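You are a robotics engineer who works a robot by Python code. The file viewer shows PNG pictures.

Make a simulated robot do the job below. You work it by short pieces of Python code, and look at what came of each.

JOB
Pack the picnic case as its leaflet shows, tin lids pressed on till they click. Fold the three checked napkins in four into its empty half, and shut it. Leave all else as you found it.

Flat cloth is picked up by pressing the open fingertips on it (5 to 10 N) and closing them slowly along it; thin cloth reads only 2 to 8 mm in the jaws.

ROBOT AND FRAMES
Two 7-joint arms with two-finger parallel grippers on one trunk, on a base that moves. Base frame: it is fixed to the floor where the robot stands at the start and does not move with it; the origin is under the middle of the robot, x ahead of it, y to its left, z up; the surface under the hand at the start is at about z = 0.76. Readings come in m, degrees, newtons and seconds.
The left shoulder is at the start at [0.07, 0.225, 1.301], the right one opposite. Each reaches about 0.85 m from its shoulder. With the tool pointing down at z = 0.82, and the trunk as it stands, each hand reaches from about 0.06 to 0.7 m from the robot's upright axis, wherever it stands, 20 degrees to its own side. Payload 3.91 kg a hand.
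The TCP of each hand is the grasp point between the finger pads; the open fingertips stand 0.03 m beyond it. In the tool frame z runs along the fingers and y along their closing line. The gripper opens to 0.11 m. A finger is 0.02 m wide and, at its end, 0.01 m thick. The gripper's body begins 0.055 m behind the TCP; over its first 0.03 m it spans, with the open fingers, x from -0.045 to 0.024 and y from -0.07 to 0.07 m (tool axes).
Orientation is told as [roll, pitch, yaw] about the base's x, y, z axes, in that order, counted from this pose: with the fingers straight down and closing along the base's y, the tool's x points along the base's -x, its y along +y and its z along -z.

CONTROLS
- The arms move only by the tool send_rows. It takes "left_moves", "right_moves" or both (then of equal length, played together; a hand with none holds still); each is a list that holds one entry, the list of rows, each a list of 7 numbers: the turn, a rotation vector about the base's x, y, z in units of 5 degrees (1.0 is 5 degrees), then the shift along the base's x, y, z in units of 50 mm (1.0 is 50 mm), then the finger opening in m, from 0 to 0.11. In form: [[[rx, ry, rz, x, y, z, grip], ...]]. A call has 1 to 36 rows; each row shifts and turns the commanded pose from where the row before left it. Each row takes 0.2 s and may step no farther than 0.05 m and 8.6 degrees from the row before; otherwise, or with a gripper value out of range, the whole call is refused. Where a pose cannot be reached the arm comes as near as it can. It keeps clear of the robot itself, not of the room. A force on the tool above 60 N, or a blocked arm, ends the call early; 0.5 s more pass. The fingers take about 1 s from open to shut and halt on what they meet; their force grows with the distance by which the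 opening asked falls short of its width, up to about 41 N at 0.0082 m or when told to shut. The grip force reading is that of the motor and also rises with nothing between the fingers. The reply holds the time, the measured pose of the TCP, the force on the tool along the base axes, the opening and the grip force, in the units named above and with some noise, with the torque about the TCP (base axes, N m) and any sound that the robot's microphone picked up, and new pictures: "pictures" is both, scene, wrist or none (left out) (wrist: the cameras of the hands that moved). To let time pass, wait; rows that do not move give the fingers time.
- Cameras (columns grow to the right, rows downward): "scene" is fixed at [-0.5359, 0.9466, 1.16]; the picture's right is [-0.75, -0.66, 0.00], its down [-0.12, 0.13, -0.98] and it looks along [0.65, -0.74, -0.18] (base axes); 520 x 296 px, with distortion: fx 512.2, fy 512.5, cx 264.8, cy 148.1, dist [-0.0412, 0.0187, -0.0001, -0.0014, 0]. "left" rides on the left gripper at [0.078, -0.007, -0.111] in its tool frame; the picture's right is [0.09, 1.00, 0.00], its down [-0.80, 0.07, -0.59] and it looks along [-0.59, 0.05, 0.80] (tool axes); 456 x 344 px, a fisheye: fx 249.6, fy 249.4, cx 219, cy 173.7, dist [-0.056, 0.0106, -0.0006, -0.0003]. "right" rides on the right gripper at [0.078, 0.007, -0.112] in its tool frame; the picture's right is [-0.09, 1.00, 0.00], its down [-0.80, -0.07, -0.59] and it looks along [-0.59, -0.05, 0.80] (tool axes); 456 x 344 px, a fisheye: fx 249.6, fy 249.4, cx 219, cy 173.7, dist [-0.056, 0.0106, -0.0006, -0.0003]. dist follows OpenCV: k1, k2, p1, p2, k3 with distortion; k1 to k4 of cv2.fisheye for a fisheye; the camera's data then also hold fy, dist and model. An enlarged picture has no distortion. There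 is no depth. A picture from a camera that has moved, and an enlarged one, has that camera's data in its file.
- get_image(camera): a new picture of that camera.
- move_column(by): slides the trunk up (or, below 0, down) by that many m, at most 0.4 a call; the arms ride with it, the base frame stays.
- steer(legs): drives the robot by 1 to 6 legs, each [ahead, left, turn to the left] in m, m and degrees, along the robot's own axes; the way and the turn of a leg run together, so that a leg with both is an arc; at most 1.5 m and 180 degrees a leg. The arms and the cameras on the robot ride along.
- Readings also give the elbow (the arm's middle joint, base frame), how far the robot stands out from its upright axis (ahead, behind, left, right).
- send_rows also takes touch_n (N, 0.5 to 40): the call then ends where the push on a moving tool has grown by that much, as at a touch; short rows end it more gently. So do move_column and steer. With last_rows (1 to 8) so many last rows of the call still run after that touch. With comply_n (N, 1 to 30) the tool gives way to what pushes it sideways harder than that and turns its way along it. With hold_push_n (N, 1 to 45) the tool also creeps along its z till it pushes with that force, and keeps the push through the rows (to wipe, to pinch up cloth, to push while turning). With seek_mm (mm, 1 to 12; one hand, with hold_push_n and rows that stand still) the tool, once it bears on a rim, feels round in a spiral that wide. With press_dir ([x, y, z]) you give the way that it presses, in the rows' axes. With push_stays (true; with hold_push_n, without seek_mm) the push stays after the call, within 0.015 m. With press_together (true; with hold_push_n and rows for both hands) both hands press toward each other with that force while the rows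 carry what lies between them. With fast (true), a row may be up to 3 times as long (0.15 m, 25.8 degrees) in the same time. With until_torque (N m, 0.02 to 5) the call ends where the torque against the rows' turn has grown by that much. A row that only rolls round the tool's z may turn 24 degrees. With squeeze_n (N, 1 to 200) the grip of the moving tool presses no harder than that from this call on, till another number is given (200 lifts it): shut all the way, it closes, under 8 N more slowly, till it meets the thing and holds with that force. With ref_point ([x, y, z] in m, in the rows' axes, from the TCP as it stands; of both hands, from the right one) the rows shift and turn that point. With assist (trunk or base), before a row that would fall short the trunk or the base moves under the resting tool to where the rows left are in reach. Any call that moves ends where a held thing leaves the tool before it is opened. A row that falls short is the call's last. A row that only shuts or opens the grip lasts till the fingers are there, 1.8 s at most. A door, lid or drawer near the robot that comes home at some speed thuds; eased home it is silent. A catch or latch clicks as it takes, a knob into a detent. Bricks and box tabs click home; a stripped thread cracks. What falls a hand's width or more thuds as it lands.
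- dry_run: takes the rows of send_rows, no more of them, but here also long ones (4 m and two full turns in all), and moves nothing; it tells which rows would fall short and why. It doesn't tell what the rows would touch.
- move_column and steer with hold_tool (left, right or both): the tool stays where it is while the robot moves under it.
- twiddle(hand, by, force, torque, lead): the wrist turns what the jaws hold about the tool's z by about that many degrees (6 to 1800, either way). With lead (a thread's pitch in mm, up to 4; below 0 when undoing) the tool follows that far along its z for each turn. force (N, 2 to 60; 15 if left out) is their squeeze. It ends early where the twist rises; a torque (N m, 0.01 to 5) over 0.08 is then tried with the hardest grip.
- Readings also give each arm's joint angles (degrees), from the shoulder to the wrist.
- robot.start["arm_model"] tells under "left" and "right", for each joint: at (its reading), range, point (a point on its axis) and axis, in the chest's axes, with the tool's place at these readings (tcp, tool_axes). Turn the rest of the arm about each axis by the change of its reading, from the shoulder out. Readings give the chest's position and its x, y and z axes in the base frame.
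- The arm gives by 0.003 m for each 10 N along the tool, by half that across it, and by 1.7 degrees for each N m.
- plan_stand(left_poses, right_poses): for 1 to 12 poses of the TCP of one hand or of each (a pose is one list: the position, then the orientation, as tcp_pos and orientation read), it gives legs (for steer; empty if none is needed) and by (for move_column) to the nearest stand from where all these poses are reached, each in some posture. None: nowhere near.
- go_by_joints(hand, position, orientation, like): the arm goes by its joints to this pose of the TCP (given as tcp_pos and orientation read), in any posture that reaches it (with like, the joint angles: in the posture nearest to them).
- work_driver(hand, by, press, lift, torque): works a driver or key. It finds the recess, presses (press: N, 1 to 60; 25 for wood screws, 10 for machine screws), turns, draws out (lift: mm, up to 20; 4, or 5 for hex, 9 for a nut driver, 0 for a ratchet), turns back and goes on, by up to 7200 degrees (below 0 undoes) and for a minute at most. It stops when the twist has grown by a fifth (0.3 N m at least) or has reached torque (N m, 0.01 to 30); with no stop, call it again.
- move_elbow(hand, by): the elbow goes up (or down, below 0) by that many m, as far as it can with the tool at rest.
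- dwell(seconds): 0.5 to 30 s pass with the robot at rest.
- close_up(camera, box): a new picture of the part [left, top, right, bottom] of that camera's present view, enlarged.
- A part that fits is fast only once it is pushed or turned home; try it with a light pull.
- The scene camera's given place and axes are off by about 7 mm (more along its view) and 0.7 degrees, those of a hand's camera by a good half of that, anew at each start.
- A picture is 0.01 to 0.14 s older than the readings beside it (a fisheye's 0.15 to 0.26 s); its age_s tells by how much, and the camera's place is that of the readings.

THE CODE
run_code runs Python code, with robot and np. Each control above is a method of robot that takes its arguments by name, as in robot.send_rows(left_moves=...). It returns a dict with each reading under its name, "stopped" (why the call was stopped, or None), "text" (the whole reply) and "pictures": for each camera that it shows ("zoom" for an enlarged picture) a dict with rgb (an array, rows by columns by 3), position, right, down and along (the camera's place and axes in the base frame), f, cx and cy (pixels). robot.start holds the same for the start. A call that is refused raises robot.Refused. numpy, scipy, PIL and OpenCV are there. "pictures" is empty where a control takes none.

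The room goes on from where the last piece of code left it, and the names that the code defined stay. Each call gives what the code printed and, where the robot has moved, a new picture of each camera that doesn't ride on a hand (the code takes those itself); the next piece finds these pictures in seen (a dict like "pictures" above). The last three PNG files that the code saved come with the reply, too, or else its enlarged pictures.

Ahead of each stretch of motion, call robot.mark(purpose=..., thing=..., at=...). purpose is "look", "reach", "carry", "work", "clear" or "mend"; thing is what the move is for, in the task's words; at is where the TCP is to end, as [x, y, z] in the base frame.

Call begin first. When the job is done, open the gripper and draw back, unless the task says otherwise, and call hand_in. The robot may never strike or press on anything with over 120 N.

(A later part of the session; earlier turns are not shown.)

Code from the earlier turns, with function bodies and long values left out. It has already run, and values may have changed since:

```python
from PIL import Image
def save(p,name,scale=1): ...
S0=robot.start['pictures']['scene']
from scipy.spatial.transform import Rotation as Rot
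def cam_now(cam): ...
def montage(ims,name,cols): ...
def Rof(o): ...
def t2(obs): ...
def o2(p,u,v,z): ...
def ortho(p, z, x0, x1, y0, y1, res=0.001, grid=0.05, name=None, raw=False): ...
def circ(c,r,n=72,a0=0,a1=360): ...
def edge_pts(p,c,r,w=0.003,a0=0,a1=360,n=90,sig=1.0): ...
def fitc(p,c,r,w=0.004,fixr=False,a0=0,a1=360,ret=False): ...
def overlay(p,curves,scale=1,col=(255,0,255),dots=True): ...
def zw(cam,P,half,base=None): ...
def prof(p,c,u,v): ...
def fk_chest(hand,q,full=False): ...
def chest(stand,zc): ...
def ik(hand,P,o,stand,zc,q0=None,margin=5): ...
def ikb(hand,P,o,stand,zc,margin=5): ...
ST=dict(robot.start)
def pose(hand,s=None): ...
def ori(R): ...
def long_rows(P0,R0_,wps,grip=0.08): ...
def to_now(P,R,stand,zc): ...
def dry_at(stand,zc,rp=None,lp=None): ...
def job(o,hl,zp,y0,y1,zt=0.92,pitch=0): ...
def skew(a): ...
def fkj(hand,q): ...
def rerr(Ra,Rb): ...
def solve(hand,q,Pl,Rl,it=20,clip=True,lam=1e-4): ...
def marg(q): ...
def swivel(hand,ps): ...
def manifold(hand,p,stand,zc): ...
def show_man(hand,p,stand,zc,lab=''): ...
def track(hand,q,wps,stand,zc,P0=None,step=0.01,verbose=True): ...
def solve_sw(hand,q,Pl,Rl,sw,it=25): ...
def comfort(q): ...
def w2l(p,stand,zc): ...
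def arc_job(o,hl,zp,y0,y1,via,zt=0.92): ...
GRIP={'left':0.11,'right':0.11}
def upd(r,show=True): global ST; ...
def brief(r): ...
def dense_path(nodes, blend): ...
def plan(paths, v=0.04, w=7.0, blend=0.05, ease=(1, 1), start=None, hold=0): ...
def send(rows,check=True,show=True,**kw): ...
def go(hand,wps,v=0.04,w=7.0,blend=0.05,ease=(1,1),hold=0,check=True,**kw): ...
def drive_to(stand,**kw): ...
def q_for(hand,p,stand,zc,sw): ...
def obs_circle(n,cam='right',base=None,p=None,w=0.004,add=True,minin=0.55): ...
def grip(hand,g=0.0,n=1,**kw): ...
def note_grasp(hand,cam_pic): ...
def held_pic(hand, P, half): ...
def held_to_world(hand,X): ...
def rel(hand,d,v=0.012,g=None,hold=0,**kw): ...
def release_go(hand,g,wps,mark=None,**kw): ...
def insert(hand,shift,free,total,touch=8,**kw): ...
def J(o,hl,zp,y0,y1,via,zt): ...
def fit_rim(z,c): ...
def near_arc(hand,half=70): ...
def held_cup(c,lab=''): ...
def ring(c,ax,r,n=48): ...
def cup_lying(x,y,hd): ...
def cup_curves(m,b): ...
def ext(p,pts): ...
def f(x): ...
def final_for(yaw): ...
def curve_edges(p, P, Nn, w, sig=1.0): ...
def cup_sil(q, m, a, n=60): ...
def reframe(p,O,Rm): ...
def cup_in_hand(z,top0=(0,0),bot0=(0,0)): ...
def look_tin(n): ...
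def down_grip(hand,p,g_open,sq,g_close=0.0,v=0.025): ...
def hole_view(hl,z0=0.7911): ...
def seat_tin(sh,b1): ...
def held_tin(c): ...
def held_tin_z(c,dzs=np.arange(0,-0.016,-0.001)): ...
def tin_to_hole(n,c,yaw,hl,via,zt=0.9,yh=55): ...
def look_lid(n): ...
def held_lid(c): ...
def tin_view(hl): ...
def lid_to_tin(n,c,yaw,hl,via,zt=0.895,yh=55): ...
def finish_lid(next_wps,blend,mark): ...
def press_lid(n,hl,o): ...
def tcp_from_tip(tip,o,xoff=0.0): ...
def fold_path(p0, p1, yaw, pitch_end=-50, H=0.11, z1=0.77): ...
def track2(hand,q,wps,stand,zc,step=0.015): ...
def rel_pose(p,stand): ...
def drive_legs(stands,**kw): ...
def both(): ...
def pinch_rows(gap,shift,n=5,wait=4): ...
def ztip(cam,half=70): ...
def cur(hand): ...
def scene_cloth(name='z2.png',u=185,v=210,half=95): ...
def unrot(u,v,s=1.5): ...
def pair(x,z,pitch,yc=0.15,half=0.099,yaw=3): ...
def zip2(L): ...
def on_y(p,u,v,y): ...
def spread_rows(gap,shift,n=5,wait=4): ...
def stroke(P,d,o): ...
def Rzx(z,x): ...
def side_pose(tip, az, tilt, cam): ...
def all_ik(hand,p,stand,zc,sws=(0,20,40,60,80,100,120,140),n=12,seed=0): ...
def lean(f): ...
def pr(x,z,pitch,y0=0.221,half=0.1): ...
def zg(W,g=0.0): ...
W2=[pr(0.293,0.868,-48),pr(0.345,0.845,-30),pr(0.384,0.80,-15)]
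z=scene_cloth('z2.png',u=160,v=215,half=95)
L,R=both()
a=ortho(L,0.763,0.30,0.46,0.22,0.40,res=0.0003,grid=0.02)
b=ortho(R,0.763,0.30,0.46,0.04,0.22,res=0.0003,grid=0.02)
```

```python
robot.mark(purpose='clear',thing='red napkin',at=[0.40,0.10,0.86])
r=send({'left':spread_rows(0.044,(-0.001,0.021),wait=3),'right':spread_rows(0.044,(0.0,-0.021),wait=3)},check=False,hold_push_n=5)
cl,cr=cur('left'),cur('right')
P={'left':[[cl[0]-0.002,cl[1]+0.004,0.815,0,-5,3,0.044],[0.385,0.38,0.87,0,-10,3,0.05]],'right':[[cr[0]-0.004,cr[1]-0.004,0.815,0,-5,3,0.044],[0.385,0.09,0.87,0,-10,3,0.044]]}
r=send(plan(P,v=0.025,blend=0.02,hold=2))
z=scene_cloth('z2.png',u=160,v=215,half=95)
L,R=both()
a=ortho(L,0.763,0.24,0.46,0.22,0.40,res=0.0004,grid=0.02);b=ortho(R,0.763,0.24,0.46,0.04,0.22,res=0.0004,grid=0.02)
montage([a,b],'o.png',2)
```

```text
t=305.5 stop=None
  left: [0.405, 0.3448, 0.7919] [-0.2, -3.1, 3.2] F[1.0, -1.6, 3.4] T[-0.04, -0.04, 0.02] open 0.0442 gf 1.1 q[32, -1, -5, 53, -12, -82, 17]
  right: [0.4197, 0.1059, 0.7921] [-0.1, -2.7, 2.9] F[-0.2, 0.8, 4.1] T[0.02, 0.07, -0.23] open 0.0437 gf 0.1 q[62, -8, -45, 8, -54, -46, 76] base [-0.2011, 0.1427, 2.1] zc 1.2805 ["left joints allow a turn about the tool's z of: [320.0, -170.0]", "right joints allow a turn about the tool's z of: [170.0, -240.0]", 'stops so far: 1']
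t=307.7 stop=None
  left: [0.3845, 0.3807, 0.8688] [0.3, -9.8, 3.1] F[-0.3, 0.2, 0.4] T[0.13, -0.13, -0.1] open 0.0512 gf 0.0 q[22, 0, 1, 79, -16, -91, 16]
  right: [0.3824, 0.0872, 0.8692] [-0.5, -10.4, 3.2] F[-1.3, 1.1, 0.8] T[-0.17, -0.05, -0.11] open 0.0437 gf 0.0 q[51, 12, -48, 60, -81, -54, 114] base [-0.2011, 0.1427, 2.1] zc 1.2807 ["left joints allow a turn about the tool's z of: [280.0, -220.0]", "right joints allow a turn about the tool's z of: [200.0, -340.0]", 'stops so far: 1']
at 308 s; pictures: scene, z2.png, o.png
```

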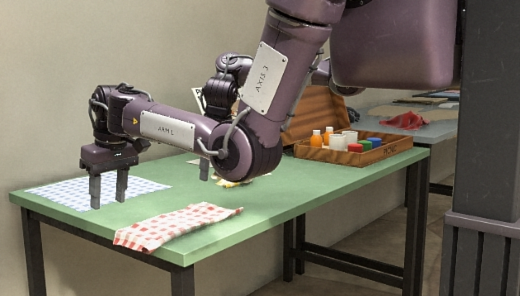

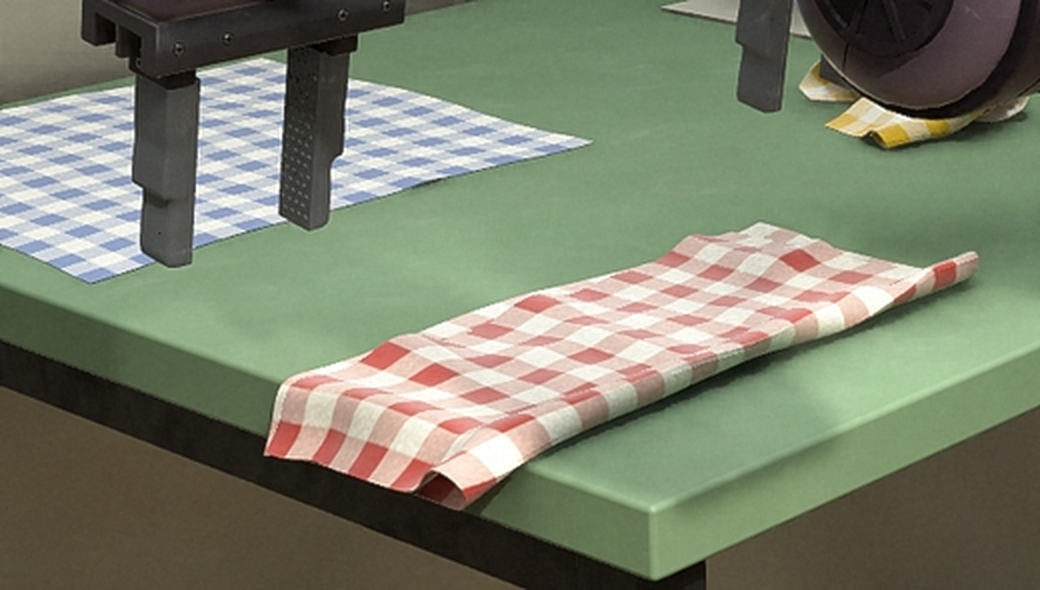

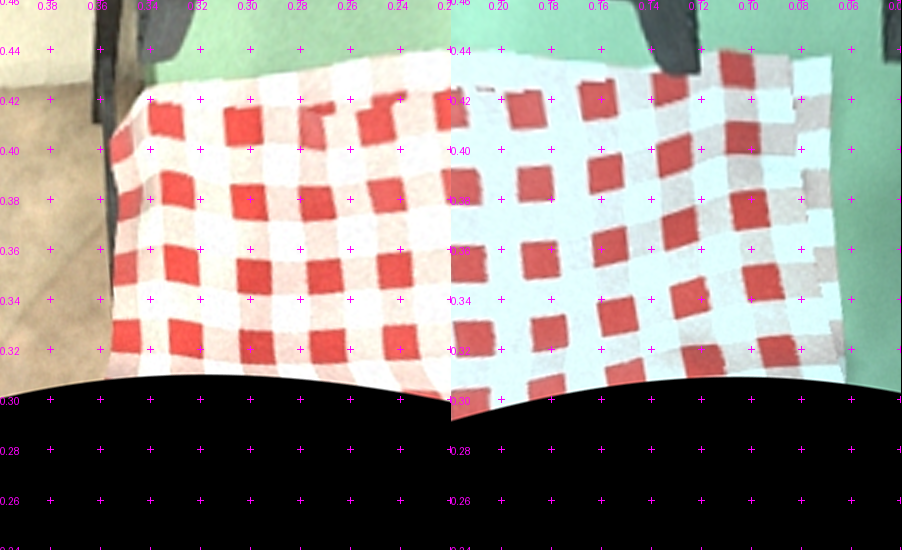

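```python
zl=zw('left',[0.36,0.35,0.745],80,base=L); save(zl,'a.png',2)
zs=zw('scene',[0.36,0.35,0.745],45,base=S0); save(zs,'b.png',2)
for stand in [(-0.2,0.143,2.1),(-0.12,0.143,2.1),(-0.12,0.25,2.1)]:
  for zc in (1.0,1.1,1.2):
    p=side_pose([0.355,0.339,0.757],-85,0,-1)
    print(stand,zc,all_ik('left',p,stand,zc,sws=(40,60,80,100,120),n=5))
```

```text
(-0.2, 0.143, 2.1) 1.0 [(100, [65, 55, -98, 69, 20, 73, 168], 3)]
(-0.2, 0.143, 2.1) 1.1 [(40, [46, 24, -77, 18, 70, 101, -150], 14), (60, [46, 28, -84, 24, 66, 94, -155], 17), (80, [49, 33, -91, 33, 58, 87, -164], 8), (100, [53, 43, -86, 50, -10, 81, 136], 34), (120, [59, 33, -85, 32, -59, 87, 93], 24)]
(-0.2, 0.143, 2.1) 1.2 []
(-0.12, 0.143, 2.1) 1.0 [(80, [28, 58, -36, 83, -59, 61, 111], 25), (100, [55, 70, -86, 89, 0, 68, 149], 22)]
(-0.12, 0.143, 2.1) 1.1 [(100, [43, 58, -78, 73, -17, 72, 128], 42)]
(-0.12, 0.143, 2.1) 1.2 [(40, [34, 23, -76, 16, 64, 102, -168], 4), (60, [34, 26, -81, 21, 61, 97, -171], 0), (100, [39, 40, -91, 44, 26, 83, 155], 17), (120, [46, 35, -85, 35, -48, 87, 91], 28)]
(-0.12, 0.25, 2.1) 1.0 [(60, [21, 44, -26, 91, -59, 42, 115], 24), (80, [36, 58, -56, 96, -26, 51, 134], 38), (100, [68, 61, -104, 97, 14, 52, 157], 15)]
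(-0.12, 0.25, 2.1) 1.1 [(60, [23, 34, -30, 69, -71, 42, 92], 12), (80, [32, 47, -58, 78, -36, 55, 115], 48), (100, [54, 51, -100, 81, 16, 58, 150], 22)]
(-0.12, 0.25, 2.1) 1.2 [(40, [36, 14, -100, 14, 84, 78, -152], 0), (80, [40, 20, -113, 25, 79, 66, -159], 4), (100, [40, 23, -61, 30, -75, 64, 68], 8), (120, [44, 19, -66, 21, -81, 69, 60], 2)]
at 308 s; pictures: a.png, b.png
```

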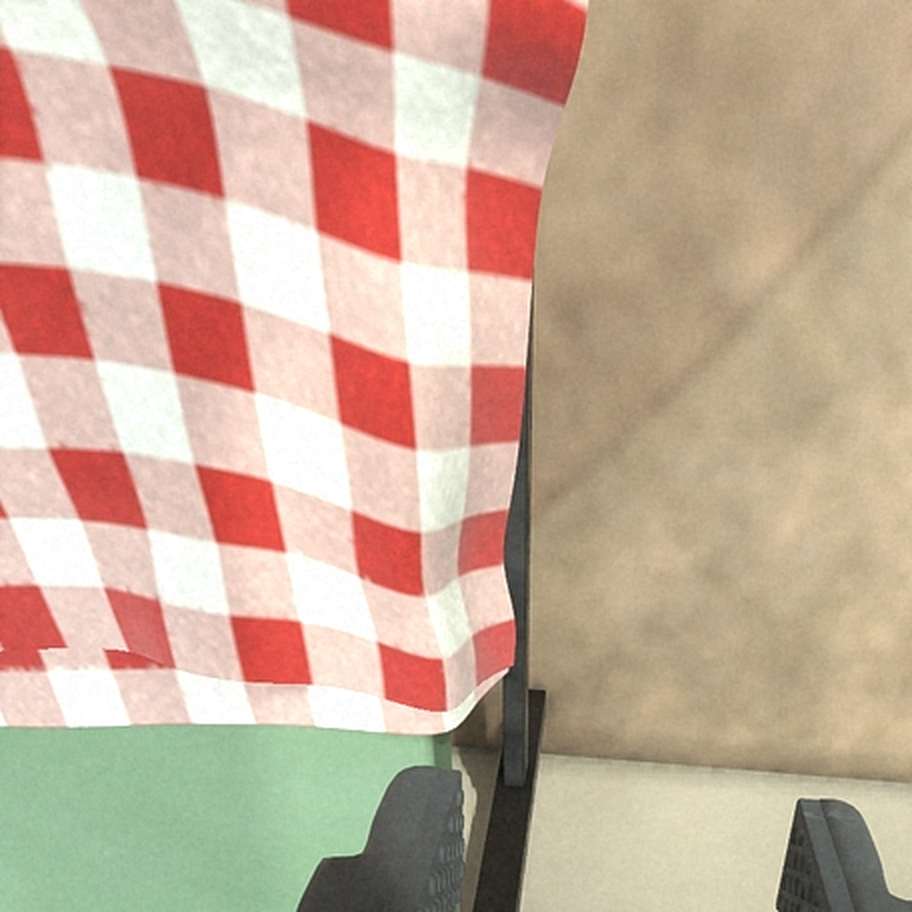

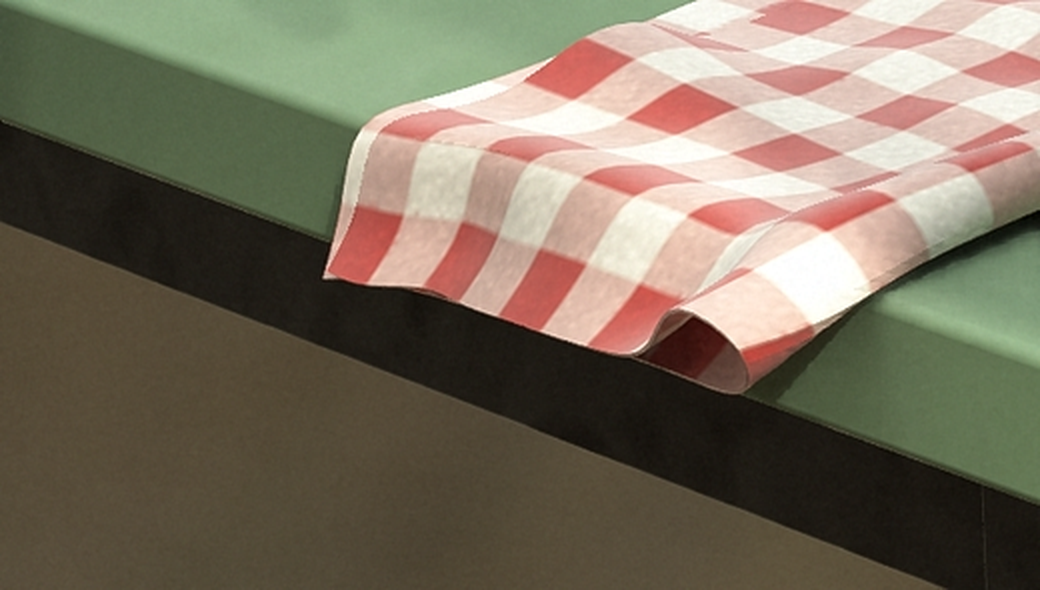

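```python
A=[(510,665),(512,622),(507,570),(508,510),(520,443),(528,366),(533,280),(546,185)]
B=[(325,277),(372,281),(420,287),(457,299),(497,316),(541,330),(588,345),(640,353)]
for a_,b_ in zip(A,B): print(t2([(zl,*a_),(zs,*b_)]))
print('table side in left cam',o2(zl,452,740,0.757),o2(zl,433,740,0.76))
C0=np.array([0.3227,-0.544]);th=np.radians(3.2);ca=np.array([np.cos(th),np.sin(th)]);cb=np.array([-np.sin(th),np.cos(th)])
def cpt(a,b,z): return list(C0+ca*a+cb*b)+[z]
def case_pose(a,z,tilt,b=-0.339,cam=-1,az=3.2):
    t=np.radians(tilt);aa=np.radians(az);zt=[np.cos(aa)*np.cos(t),np.sin(aa)*np.cos(t),-np.sin(t)];x=cam*np.array([-np.sin(aa),np.cos(aa),0])
    R=Rzx(zt,x);return list(np.array(cpt(a,b,z))-R[:,2]*0.03)+list(ori(R))
EL=[(0.03,1.06,85),(0.11,1.02,88),(0.17,0.975,88),(0.215,0.915,85),(0.225,0.87,75),(0.18,0.85,58),(0.12,0.815,45),(0.075,0.785,40)]
for stand in [(-0.05,-1.0,3),(-0.1,-0.9,3),(0.0,-1.0,3),(-0.05,-0.75,-15)]:
  for zc in (1.2,1.3,1.4):
    ik=all_ik('left',case_pose(*EL[0]),stand,zc,sws=(40,70,100),n=5)
    for sw,q,m in ik:
        q2,me,mm,which,q2m=track2('left',np.array(q,float),[case_pose(*e) for e in EL],stand,zc)
        print(stand,zc,sw,q,m,'->',np.round(q2).astype(int),me,mm,which,q2m)
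```

```text
(array([0.4218, 0.3539, 0.7348]), array([0.0001, 0.0001]))
(array([0.4081, 0.3533, 0.7376]), array([0.0007, 0.0007]))
(array([0.3945, 0.3516, 0.7393]), array([0.0007, 0.0007]))
(array([0.3809, 0.3517, 0.7404]), array([0., 0.]))
(array([0.3661, 0.3533, 0.7415]), array([0.0003, 0.0003]))
(array([0.3511, 0.3541, 0.7429]), array([0.0003, 0.0003]))
(array([0.3364, 0.3541, 0.7439]), array([0.0003, 0.0003]))
(array([0.321 , 0.3548, 0.7467]), array([0.0013, 0.0013]))
table side in left cam [0.4313 0.3423 0.757 ] [0.4299 0.3382 0.76  ]
at 308 s; pictures: none, as the robot has not moved
```

```python
for cam in(-1,1):
 for stand in [(-0.1,-0.95,3)]:
  for zc in (1.3,1.42):
    for e in [(0.03,1.06,85),(0.03,1.06,60),(0.225,0.87,75),(0.075,0.785,40)]:
        print(cam,stand,zc,e,all_ik('left',case_pose(*e,cam=cam),stand,zc,sws=(10,40,70,100,130),n=6))
```

```text
-1 (-0.1, -0.95, 3) 1.3 (0.03, 1.06, 85) [(130, [119, 17, -116, 101, -68, 19, -97], 16)]
-1 (-0.1, -0.95, 3) 1.3 (0.03, 1.06, 60) [(10, [15, 1, -30, 123, -18, -111, 137], 4), (40, [37, 21, -60, 122, 45, -114, 109], 1), (130, [120, 17, -116, 120, -67, -12, -80], 16)]
-1 (-0.1, -0.95, 3) 1.3 (0.225, 0.87, 75) [(10, [41, -8, -20, 51, -10, -78, 121], 15), (40, [52, -2, -32, 40, -49, -66, 164], 8), (100, [71, -2, -76, 28, -64, -27, -161], 11), (130, [80, -4, -109, 33, -60, 0, -139], 19)]
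-1 (-0.1, -0.95, 3) 1.3 (0.075, 0.785, 40) [(10, [1, 9, -48, 86, 39, -37, 105], 31), (40, [19, 22, -74, 86, 39, -50, 132], 39), (70, [42, 26, -102, 87, 27, -61, 167], 4), (100, [65, 19, -125, 89, -4, -64, -144], 22), (130, [79, 2, -142, 87, -32, -58, -98], 5)]
-1 (-0.1, -0.95, 3) 1.42 (0.03, 1.06, 85) [(10, [18, 1, -34, 101, 21, -113, 104], 2), (100, [83, 20, -94, 92, -83, -11, -109], 1), (130, [106, 13, -123, 97, -58, 7, -97], 23)]
-1 (-0.1, -0.95, 3) 1.42 (0.03, 1.06, 60) [(10, [11, 2, -24, 110, -75, -96, -172], 0), (100, [82, 23, -100, 110, -78, -41, -95], 6), (130, [106, 12, -126, 112, -58, -27, -82], 20)]
-1 (-0.1, -0.95, 3) 1.42 (0.225, 0.87, 75) []
-1 (-0.1, -0.95, 3) 1.42 (0.075, 0.785, 40) [(10, [7, 2, -51, 54, 33, -20, 121], 24), (40, [20, 10, -79, 54, 34, -33, 147], 24), (100, [49, 7, -129, 58, 9, -53, -148], 17)]
1 (-0.1, -0.95, 3) 1.3 (0.03, 1.06, 85) [(130, [119, 16, -116, 101, -68, 19, 83], 16)]
1 (-0.1, -0.95, 3) 1.3 (0.03, 1.06, 60) [(130, [120, 17, -116, 120, -67, -12, 100], 16)]
1 (-0.1, -0.95, 3) 1.3 (0.225, 0.87, 75) [(10, [41, -8, -20, 51, -10, -78, -59], 15), (40, [52, -2, -32, 40, -49, -66, -16], 21), (70, [62, -1, -52, 32, -60, -49, 4], 22), (100, [71, -2, -76, 28, -64, -28, 19], 19), (130, [80, -4, -109, 32, -60, 0, 41], 19)]
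1 (-0.1, -0.95, 3) 1.3 (0.075, 0.785, 40) [(10, [1, 9, -48, 86, 39, -37, -75], 31), (40, [19, 22, -74, 86, 39, -50, -48], 44), (70, [42, 26, -102, 87, 27, -61, -13], 45), (100, [65, 19, -125, 88, -4, -64, 36], 22), (130, [79, 2, -142, 87, -32, -58, 82], 5)]
1 (-0.1, -0.95, 3) 1.42 (0.03, 1.06, 85) [(100, [83, 20, -94, 92, -83, -11, 71], 1), (130, [106, 13, -123, 97, -58, 7, 83], 23)]
1 (-0.1, -0.95, 3) 1.42 (0.03, 1.06, 60) [(10, [11, 2, -24, 110, -75, -96, 8], 8), (100, [82, 23, -100, 110, -78, -41, 85], 6), (130, [106, 12, -126, 112, -58, -27, 98], 20)]
1 (-0.1, -0.95, 3) 1.42 (0.225, 0.87, 75) []
1 (-0.1, -0.95, 3) 1.42 (0.075, 0.785, 40) [(10, [7, 2, -51, 54, 33, -20, -59], 24), (40, [20, 10, -79, 54, 34, -33, -33], 32), (70, [34, 12, -105, 56, 26, -45, -3], 35), (100, [49, 7, -129, 58, 9, -53, 32], 17)]
at 308 s; pictures: none, as the robot has not moved
```

```python
pre=side_pose([0.358,0.385,0.757+0.19],-87,0,-1);print(np.round(pre,3))
park=[0.20,-0.19,1.10,0,-40,10]
paths={'left':[[0.37,0.42,0.90,-35,-6,3,0.06],pre+[0.066]],'right':[[0.33,-0.02,0.97,0,-22,5,0.044],park+[0.044]]}
rows=plan(paths,v=0.04,w=8,hold=0)
d=robot.dry_run(left_moves=[rows['left']],right_moves=[rows['right']]);print(len(rows['left']),d['text'])
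st=ST['robot x, y, heading']
print(track2('left',np.array(ST['left_joint angles']),paths['left'],st,1.28))
print(track2('right',np.array(ST['right_joint angles']),paths['right'],st,1.28))
print(all_ik('left',pre,st,1.28,sws=(40,60,80,90,100,110,120),n=6))
EL=[(0.03,1.15,35),(0.03,1.06,38),(0.11,1.02,40),(0.17,0.975,40),(0.215,0.915,40),(0.225,0.87,40),(0.18,0.85,40),(0.12,0.815,40),(0.075,0.785,40)]
for stand in [(-0.15,-1.0,3),(-0.1,-0.9,3),(-0.15,-0.9,3),(-0.15,-1.1,3)]:
  for zc in (1.25,1.35):
    ik=all_ik('left',case_pose(*EL[0]),stand,zc,sws=(10,40,70,100),n=5)
    for sw,q,m in ik:
        q2,me,mm,which,q2m=track2('left',np.array(q,float),[case_pose(*e) for e in EL],stand,zc)
        print(stand,zc,sw,q,m,'->',np.round(q2).astype(int),me,mm,which,q2m)
```

```text
[  0.356   0.415   0.947 -90.      0.      3.   ]
14 left hand would fall short: row 9, 10, 11, 12, 13 (row 9: joint 6 at its end (1 is at the shoulder); short by 0.007 m and 7.0 degrees; another posture of the arm reaches the last pose; with assist the robot looks for a place from which the rows are in reach)
(array([  59.4821,   16.9332,   75.8012,    3.    ,   36.421 , -114.    ,
        -68.3127]), 32, 1, (1, np.int64(6)), -15)
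(array([ 71.1188, 114.9704, -69.4394, 143.    , -48.9023,  -7.4802,
       111.7153]), 2, 1, (1, np.int64(4)), 14)
[(40, [48, 27, -74, 16, 52, 107, -164], 7), (60, [48, 30, -79, 21, 49, 102, -168], 4), (100, [55, 42, -89, 40, 7, 91, 152], 19), (110, [59, 40, -90, 38, -21, 92, 127], 23), (120, [61, 37, -93, 32, -36, 95, 114], 20)]
(-0.15, -1.0, 3) 1.25 10 [24, -2, -17, 131, -43, -105, 146] 9 -> [ 38  35 -84  93  15 -57 163] 0 3 (3, np.int64(7)) -2
(-0.15, -1.0, 3) 1.25 70 [72, 35, -82, 128, 77, -112, 97] 2 -> [ -7 -13 -16  92  25 -34  74] 0 1 (1, np.int64(5)) -15
(-0.15, -1.0, 3) 1.35 40 [24, 31, -40, 130, -16, -88, 154] 13 -> [ 32  25 -85  72  22 -44 159] 0 3 (1, np.int64(7)) 15
(-0.1, -0.9, 3) 1.25 40 [43, 11, -53, 129, -8, -114, 151] 0 -> [ 43  21 -99  91  28 -69 162] 0 2 (1, np.int64(6)) 11
(-0.1, -0.9, 3) 1.35 70 [65, 25, -94, 127, 38, -104, 146] 11 -> [ 21  10 -80  68  40 -45 138] 0 13 (1, np.int64(6)) 4
(-0.15, -0.9, 3) 1.25 70 [74, 18, -84, 118, 62, -114, 114] 0 -> [  8  -2 -47  80  43 -41  96] 0 2 (1, np.int64(6)) -11
(-0.15, -0.9, 3) 1.35 70 [66, 21, -95, 116, 63, -101, 122] 14 -> [ 15  -1 -55  59  35 -32 119] 0 14 (5, np.int64(2)) -9
(-0.15, -1.1, 3) 1.25 10 [17, 8, -9, 137, 1, -98, 101] 7 -> [ -6  11 -16  97   9 -41 102] 0 7 (1, np.int64(4)) 5
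(-0.15, -1.1, 3) 1.25 100 [110, 58, -90, 133, -80, -33, -109] 4 -> [  74   43 -125   97    3  -49 -157] 0 6 (1, np.int64(5)) 35
(-0.15, -1.1, 3) 1.35 70 [44, 54, -40, 131, -76, -60, -136] 7 -> [  52   36 -113   76   15  -41 -171] 0 1 (2, np.int64(7)) 28
(-0.15, -1.1, 3) 1.35 100 [97, 62, -100, 133, -61, -50, -121] 11 -> [  62   32 -129   76   13  -43 -156] 0 12 (1, np.int64(4)) 25
at 308 s; pictures: scene
```

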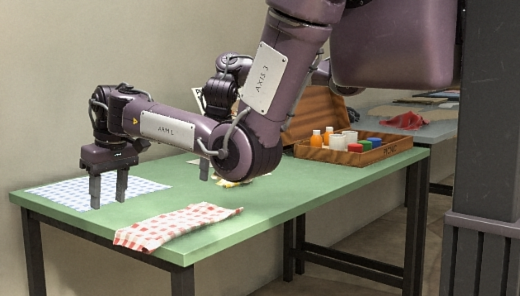

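```python
pre=side_pose([0.358,0.385,0.757+0.20],-87,0,1);print(np.round(pre,3))
ik=all_ik('left',pre,st,1.28,sws=(80,90,100,110),n=8);print(ik)
q1=np.array([q for sw,q,m in ik if sw==100][0],float);q0=np.array(ST['left_joint angles'])
c,Rc=chest(st,1.28)
for f in np.linspace(0,1,9):
    P,Rt,J,ps=fkj('left',q0+(q1-q0)*f);print(round(f,2),np.round(Rc@P+c,3),np.round(Rc@Rt[:,2],2),'elbow',np.round(Rc@ps[3]+c,2))
park=[0.33,-0.2,1.09,0,-45,5]
print(track2('right',np.array(ST['right_joint angles']),[[0.35,-0.02,0.97,0,-22,5],park],st,1.28))
d=robot.dry_run(right_moves=[plan({'right':[[0.35,-0.02,0.97,0,-22,5],park]})['right']]);print(d['text'])
for stand in [(-0.15,-1.0,3),(-0.1,-0.9,3),(-0.15,-0.9,3),(-0.15,-1.1,3)]:
  for zc in (1.28,1.36):
    ik=all_ik('left',case_pose(*EL[0],cam=1),stand,zc,sws=(40,70,100),n=5)
    for sw,q,m in ik:
        q2,me,mm,which,q2m=track2('left',np.array(q,float),[case_pose(*e,cam=1) for e in EL],stand,zc)
        print(stand,zc,sw,q,m,'->',np.round(q2).astype(int),me,mm,which,q2m)
```

```text
[   0.356    0.415    0.957   90.       0.    -177.   ]
[(80, [50, 37, -85, 32, 44, 96, 7], 19), (90, [52, 40, -88, 38, 32, 92, -4], 23), (100, [56, 44, -90, 43, 7, 89, -27], 25), (110, [60, 42, -90, 40, -25, 91, -55], 24)]
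0.0 [0.381 0.384 0.873] [ 0.18  0.01 -0.98] elbow [-0.01  0.38  1.01]
0.12 [0.461 0.358 0.897] [ 0.52  0.02 -0.86] elbow [0.01 0.41 1.02]
0.25 [0.518 0.331 0.926] [ 0.76 -0.05 -0.64] elbow [0.03 0.43 1.04]
0.38 [0.549 0.306 0.951] [ 0.89 -0.19 -0.41] elbow [0.04 0.46 1.05]
0.5 [0.552 0.29  0.967] [ 0.9  -0.39 -0.19] elbow [0.05 0.48 1.07]
0.62 [0.532 0.289 0.972] [ 0.8  -0.6  -0.05] elbow [0.05 0.5  1.09]
0.75 [0.49  0.309 0.968] [ 0.6  -0.8   0.02] elbow [0.05 0.53 1.11]
0.88 [0.432 0.353 0.96 ] [ 0.35 -0.94  0.02] elbow [0.05 0.55 1.13]
1.0 [0.359 0.421 0.957] [ 0.07 -1.   -0.02] elbow [0.04 0.57 1.15]
(array([ 46.7125,  91.0062, -47.4851, 121.5379, -47.7265, -19.0168,
       110.7975]), 0, 2, (1, np.int64(5)), 14)
every row is in reach
(-0.15, -1.0, 3) 1.36 40 [24, 30, -37, 129, -30, -87, -14] 14 -> [ 38  24 -96  69  20 -45  -9] 0 16 (1, np.int64(4)) 15
(-0.1, -0.9, 3) 1.36 40 [34, 18, -56, 126, -38, -103, 5] 12 -> [  52    9 -120   70    6  -61   25] 0 14 (1, np.int64(6)) 7
(-0.15, -0.9, 3) 1.36 40 [36, 15, -50, 117, -47, -97, 8] 17 -> [  50    7 -113   60    4  -54   20] 0 20 (1, np.int64(6)) -2
(-0.15, -1.1, 3) 1.28 40 [30, 35, -40, 134, 69, -97, -108] 9 -> [  -6  -22   13   91    2  -33 -116] 0 1 (4, np.int64(2)) -22
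(-0.15, -1.1, 3) 1.28 100 [106, 59, -92, 133, -76, -39, 70] 7 -> [  70   40 -127   91    7  -47   22] 0 10 (1, np.int64(5)) 32
(-0.15, -1.1, 3) 1.36 40 [17, 34, -11, 131, -74, -71, 14] 9 -> [ 22  34 -68  74  18 -32 -28] 0 13 (1, np.int64(4)) 24
(-0.15, -1.1, 3) 1.36 70 [41, 56, -40, 131, -70, -61, 39] 12 -> [ 31  36 -84  73  18 -35 -15] 0 13 (1, np.int64(4)) 26
(-0.15, -1.1, 3) 1.36 100 [96, 62, -101, 132, -58, -52, 57] 11 -> [  61   30 -129   74   13  -42   25] 0 12 (1, np.int64(4)) 24
at 308 s; pictures: scene
```

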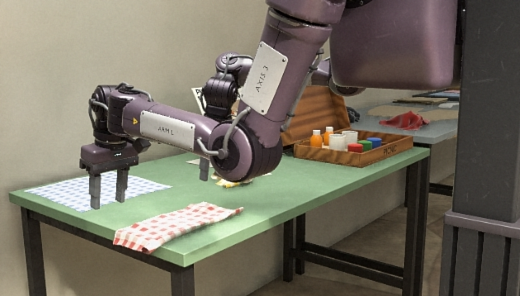

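```python
robot.mark(purpose='clear',thing='red napkin',at=[0.36,-0.15,1.08])
rr=plan({'right':[[0.365,-0.0,0.97,0,-22,4,0.044],[0.36,-0.15,1.08,0,-45,5,0.044]]},v=0.045)
rr['left']=[[0,0,0,0,0,0,0.066]]*len(rr['right'])
r=send(rr)
robot.mark(purpose='reach',thing='red napkin',at=[0.356,0.415,0.757])
r=upd(robot.go_by_joints(hand='left',position=[float(v) for v in pre[:3]],orientation=[float(v) for v in pre[3:]],like=[float(v) for v in q1]))
if not r['stopped']:
    r=upd(robot.move_column(by=-0.2))
L=cam_now('left');L['cam']='left';save(L,'L.png',2)
z=scene_cloth('z2.png',u=120,v=215,half=95)
```

```text
t=310.7 stop=None
  left: [0.3851, 0.3804, 0.8681] [0.4, -9.7, 3.1] F[-0.5, 0.1, 0.3] T[-0.05, -0.21, -0.02] open 0.066 gf 0.0 q[22, 1, 1, 78, -16, -91, 15]
  right: [0.3602, -0.1487, 1.0806] [0.4, -45.0, 4.9] F[0.5, -0.7, 0.7] T[0.0, 0.07, -0.15] open 0.0437 gf 0.0 q[65, 79, -64, 119, -54, -27, 115] base [-0.2011, 0.1427, 2.1] zc 1.2808 ["left joints allow a turn about the tool's z of: [280.0, -220.0]", "right joints allow a turn about the tool's z of: [60.0, -290.0]", 'stops so far: 1']
Traceback (most recent call last):
  File "code125", line 6, in <module>
    r=upd(robot.go_by_joints(hand='left',position=[float(v) for v in pre[:3]],orientation=[float(v) for v in pre[3:]],like=[float(v) for v in q1]))
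          ~~~~~~~~~~~~~~~~~~^^^^^^^^^^^^^^^^^^^^^^^^^^^^^^^^^^^^^^^^^^^^^^^^^^^^^^^^^^^^^^^^^^^^^^^^^^^^^^^^^^^^^^^^^^^^^^^^^^^^^^^^^^^^^^^^^^^^^^
Refused: it found no way there; nothing moved
at 311 s; pictures: scene
```

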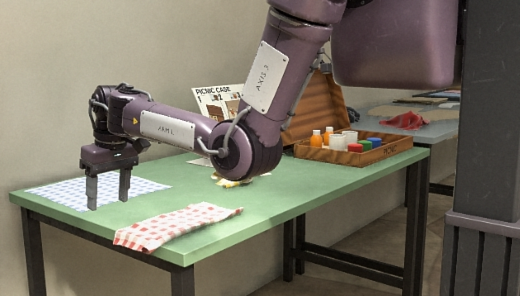

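```python
def jpath(hand,q0,q1,stand,zc,n=8,pull=0.0):
    c,Rc=chest(stand,zc);out=[]
    for f in np.linspace(0,1,n+1)[1:]:
        P,Rt,J,ps=fkj(hand,q0+(q1-q0)*f);out.append(list(Rc@P+c-Rc[:,0]*pull*np.sin(np.pi*f))+list(ori(Rc@Rt)))
    return out
def plan_seq(hand,wps,g,v=0.04,w=7.5,hold=0):
    # piecewise geodesic, for big turns
    P0,R0=pose(hand);Ps=[P0]+[np.array(p[:3]) for p in wps];Rs=[R0]+[Rof(p[3:6]) for p in wps]
    from scipy.spatial.transform import Slerp
    cost=[max(np.linalg.norm(b-a)/v,np.degrees(np.linalg.norm(Rot.from_matrix(rb@ra.T).as_rotvec()))/w)+1e-6 for a,b,ra,rb in zip(Ps[:-1],Ps[1:],Rs[:-1],Rs[1:])]
    S=np.concatenate([[0],np.cumsum(cost)]);T=S[-1];n=max(1,int(np.ceil(T)))
    while True:
        sp=np.ones(n)
        if n>=3: sp[0]*=0.4;sp[-1]*=0.3
        if n>=5: sp[1]*=0.8;sp[-2]*=0.65
        if sp.sum()>=T*0.999: break
        n+=1
    ss=np.minimum(np.concatenate([[0],np.cumsum(sp)/sp.sum()*T]),T)
    X=np.stack([np.interp(ss,S,np.array(Ps)[:,k]) for k in range(3)],1);Rr=Slerp(S,Rot.from_matrix(Rs))(ss)
    gs=np.interp(ss,[0,T],[GRIP[hand],g])
    rows=[[float(t) for t in list(np.degrees((Rr[i+1]*Rr[i].inv()).as_rotvec())/5)+list((X[i+1]-X[i])/0.05)+[gs[i+1]]] for i in range(n)]
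    return rows+[[0,0,0,0,0,0,float(g)]]*hold
q0=np.array(ST['left_joint angles'])
for pull in (0,0.05,0.1):
    W=jpath('left',q0,q1,st,1.2808,pull=pull);W[-1]=pre
    rows=plan_seq('left',W,0.066,w=8.4)
    print(pull,len(rows),robot.dry_run(left_moves=[rows])['text'],track2('left',q0,W,st,1.2808))
```

```text
0 24 every row is in reach (array([ 59.0397,  42.3135, -89.7273,  41.0927, -20.7405,  90.4091,
       -51.2906]), 0, 25, (7, np.int64(6)), 1)
0.05 23 every row is in reach (array([ 59.1016,  42.2538, -89.7533,  40.9939, -21.1712,  90.4515,
       -51.6766]), 0, 25, (7, np.int64(6)), 1)
0.1 23 every row is in reach (array([ 59.1233,  42.2339, -89.7621,  40.9611, -21.3235,  90.465 ,
       -51.8131]), 0, 25, (7, np.int64(6)), 1)
at 311 s; pictures: scene
```

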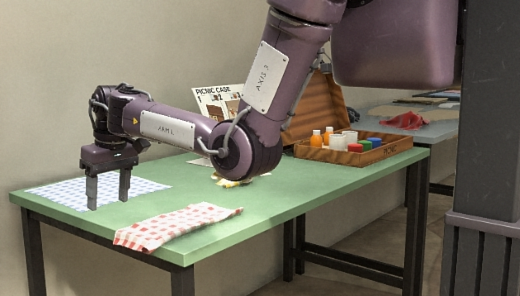

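```python
W=jpath('left',q0,q1,st,1.2808,pull=0.1);W[-1]=pre
r=send({'left':plan_seq('left',W,0.066,w=8.4)},check=False)
if not r['stopped']:
    r=upd(robot.move_column(by=-0.2))
L=cam_now('left');L['cam']='left';save(L,'L.png',2)
z=scene_cloth('z2.png',u=120,v=215,half=95)
```

```text
t=316.6 stop=None
  left: [0.3565, 0.4152, 0.9569] [90.1, -0.1, -177.2] F[-2.4, -0.9, 0.9] T[0.16, 0.1, 0.63] open 0.066 gf 0.0 q[60, 43, -90, 42, -24, 91, -54]
  right: [0.3599, -0.1482, 1.0805] [0.4, -45.0, 4.9] F[0.7, -0.7, 0.4] T[0.01, 0.11, -0.16] open 0.0437 gf 0.1 q[65, 79, -64, 119, -54, -27, 115] base [-0.2011, 0.1427, 2.1] zc 1.2808 ["left joints allow a turn about the tool's z of: [160.0, -200.0]", 'stops so far: 1']
t=319.5 stop=None
  left: [0.356, 0.4153, 0.7581] [89.8, 0.3, -177.2] F[-2.1, -0.6, 2.5] T[0.25, 0.25, 0.68] open 0.066 gf 0.1 q[60, 44, -90, 42, -23, 90, -54]
  right: [0.3598, -0.1484, 0.8813] [0.3, -45.0, 4.9] F[-1.1, 0.3, -0.7] T[0.01, -0.05, -0.19] open 0.0437 gf 0.0 q[64, 79, -63, 119, -54, -27, 115] base [-0.2011, 0.1427, 2.1] zc 1.0812 ['stops so far: 1']
at 320 s; pictures: scene, L.png, z2.png
```

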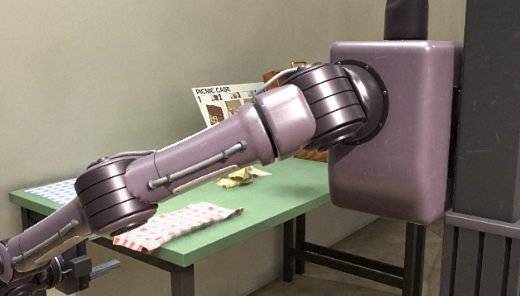

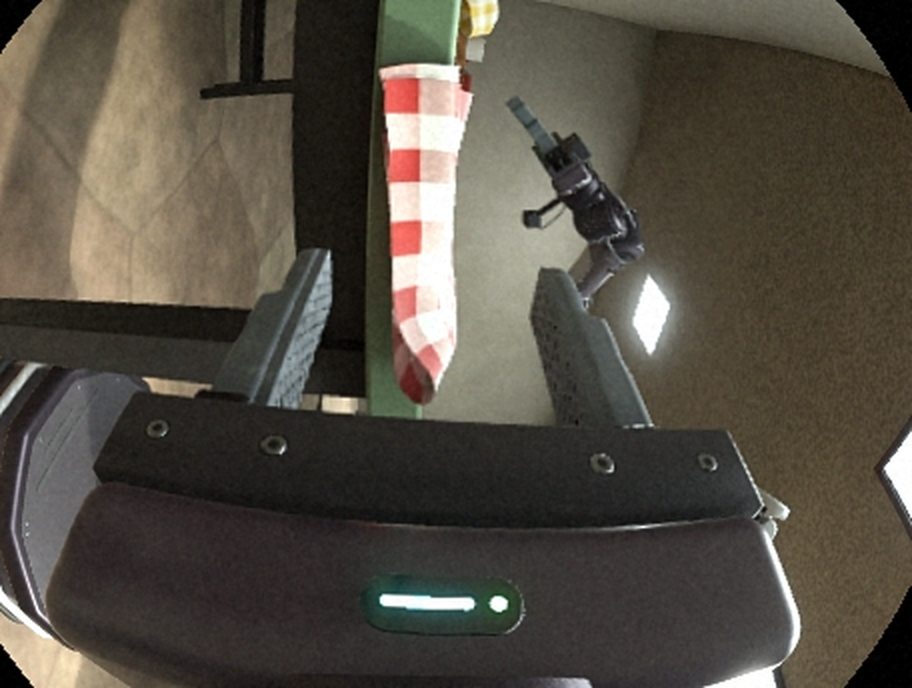

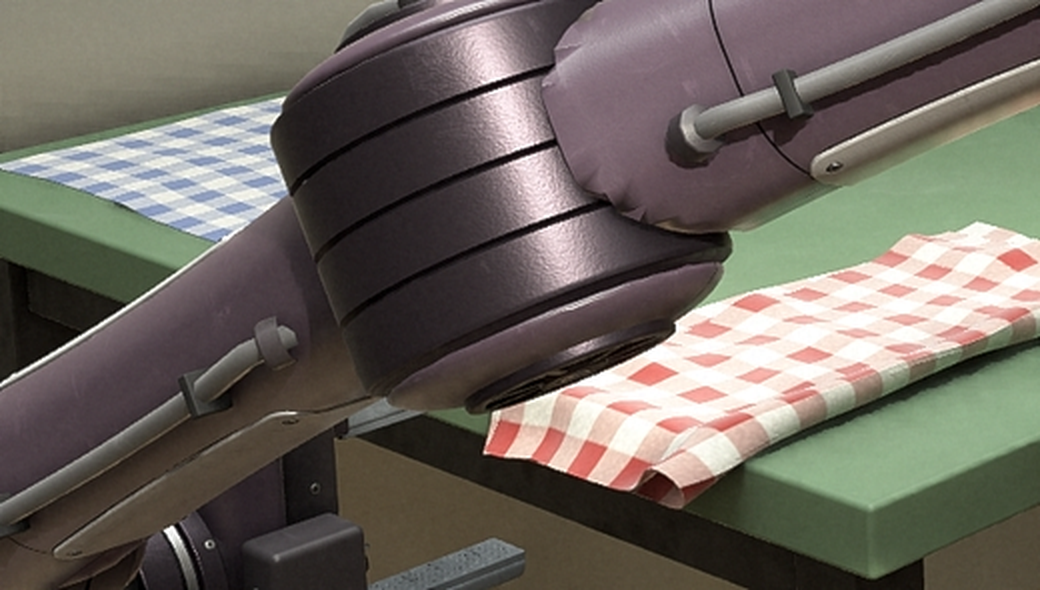

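```python
def sp_(y,z,g,x=0.358): return side_pose([x,y,z],-87,0,1)+[g]
SHOW=['left']
r=go('left',[sp_(0.3425,0.760,0.058)],v=0.012,hold=1)
a=ztip('left',75)
robot.mark(purpose='work',thing='red napkin',at=[0.357,0.372,0.76])
tbv=np.array([-0.0523,0.9986,0])
def rw(dy,g): return [0,0,0]+[float(v) for v in tbv*dy/0.05]+[g]
rows=[rw(0,0.044),rw(0,0.034),rw(0,0.028),rw(0.002,0.022),rw(0.002,0.016),rw(0.0,0.012),rw(-0.002,0.012),rw(-0.002,0.012),rw(0,0.012)]
r=send({'left':rows},check=False)
b=ztip('left',75)
save(a,'a.png',1.5);save(b,'b.png',1.5)
```

```text
t=321.9 stop=None
  left: [0.3567, 0.3727, 0.7598] [90.1, -0.4, -176.8] F[-1.7, -0.9, 2.3] T[0.15, 0.17, 0.5] open 0.0572 gf 0.0 q[57, 44, -85, 50, -25, 82, -54] base [-0.2011, 0.1427, 2.1] zc 1.0811 ["left joints allow a turn about the tool's z of: [190.0, -210.0]", 'stops so far: 1']
t=325.0 stop=None
  left: [0.3568, 0.3725, 0.7597] [90.1, 0.0, -176.9] F[-2.6, -0.7, 1.8] T[0.22, 0.21, 0.81] open 0.0122 gf 0.1 q[57, 44, -85, 50, -24, 82, -54] base [-0.2011, 0.1427, 2.1] zc 1.0811 ["left joints allow a turn about the tool's z of: [190.0, -210.0]", 'stops so far: 1']
at 325 s; pictures: scene, a.png, b.png
```

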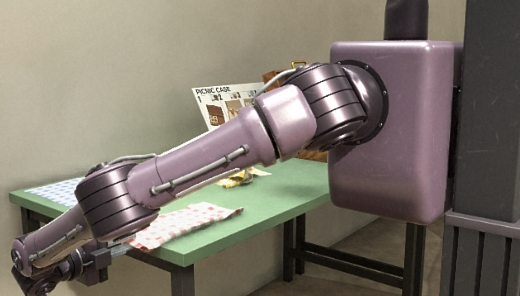

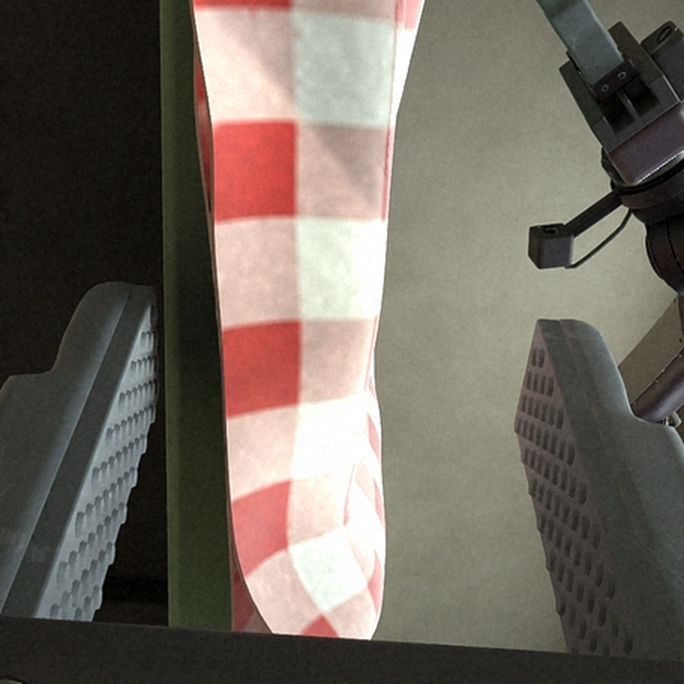

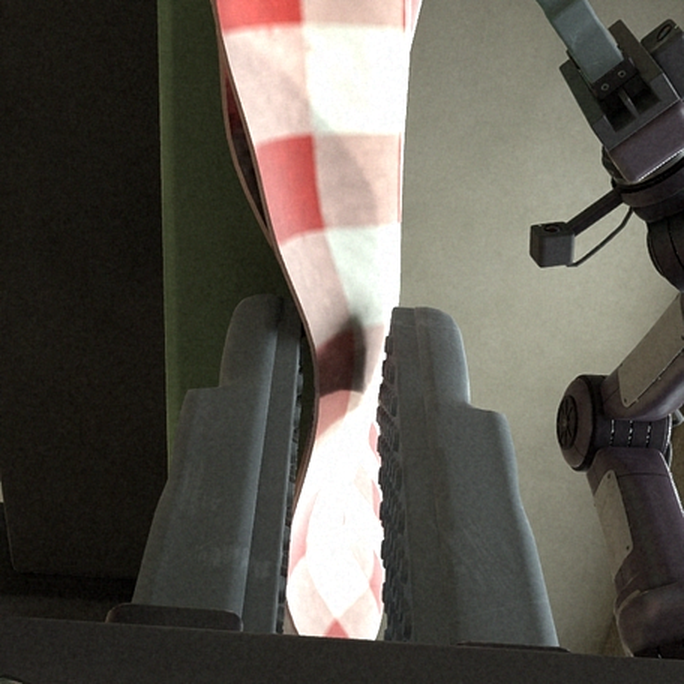

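```python
r=grip('left',0.0,n=2)
b=ztip('left',60);save(b,'b.png',1.5)
z=zw('scene',[0.36,0.35,0.76],45,base=S0); save(z,'z.png',2)
```

```text
t=326.0 stop=None
  left: [0.3565, 0.3727, 0.7601] [90.1, 0.0, -176.9] F[-2.6, -0.9, 2.6] T[0.22, 0.19, 0.8] open 0.0021 gf 41.0 q[57, 44, -85, 50, -24, 82, -54] base [-0.2011, 0.1427, 2.1] zc 1.0811 ["left joints allow a turn about the tool's z of: [190.0, -210.0]", 'stops so far: 1']
at 326 s; pictures: scene, b.png, z.png
```

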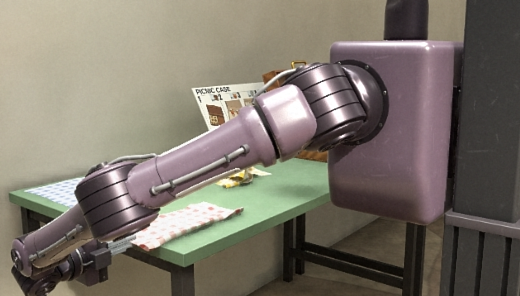

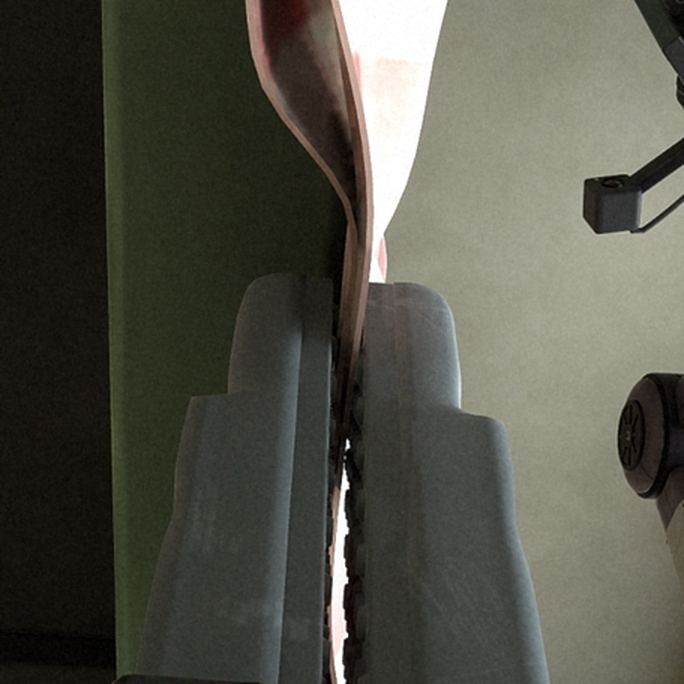

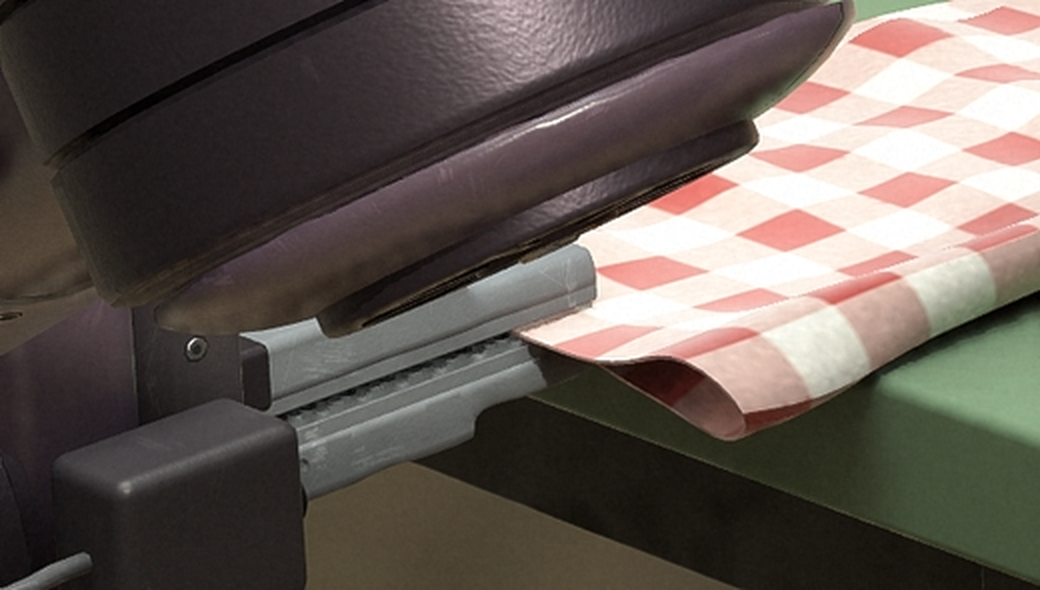

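```python
robot.mark(purpose='carry',thing='red napkin',at=[0.356,0.31,1.17])
W=[side_pose([0.358,0.338,0.80],-87,6,1),side_pose([0.360,0.285,0.875],-87,28,1)]
r=send({'left':plan_seq('left',W,0.0,v=0.022,w=6)})
r=upd(robot.move_column(by=0.28))
z=scene_cloth('z2.png',u=160,v=150,half=140)
L=cam_now('left');L['cam']='left';save(L,'L.png',2)
```

```text
t=328.1 stop=None
  left: [0.3589, 0.3113, 0.8886] [62.0, -0.2, -177.1] F[-2.9, 0.3, 0.9] T[0.06, -0.1, 0.46] open 0.0021 gf 41.1 q[84, 55, -89, 83, -46, 48, -44] base [-0.2011, 0.1427, 2.1] zc 1.0811 ["left joints allow a turn about the tool's z of: [160.0, -230.0]", 'stops so far: 1']
t=332.1 stop=None
  left: [0.3591, 0.3114, 1.1678] [62.1, -0.2, -177.0] F[-1.4, -0.1, 1.6] T[0.15, 0.03, 0.35] open 0.0021 gf 40.5 q[84, 55, -88, 83, -46, 48, -44] base [-0.2011, 0.1427, 2.1] zc 1.358 ['stops so far: 1']
at 334 s; pictures: scene, z2.png, L.png
```

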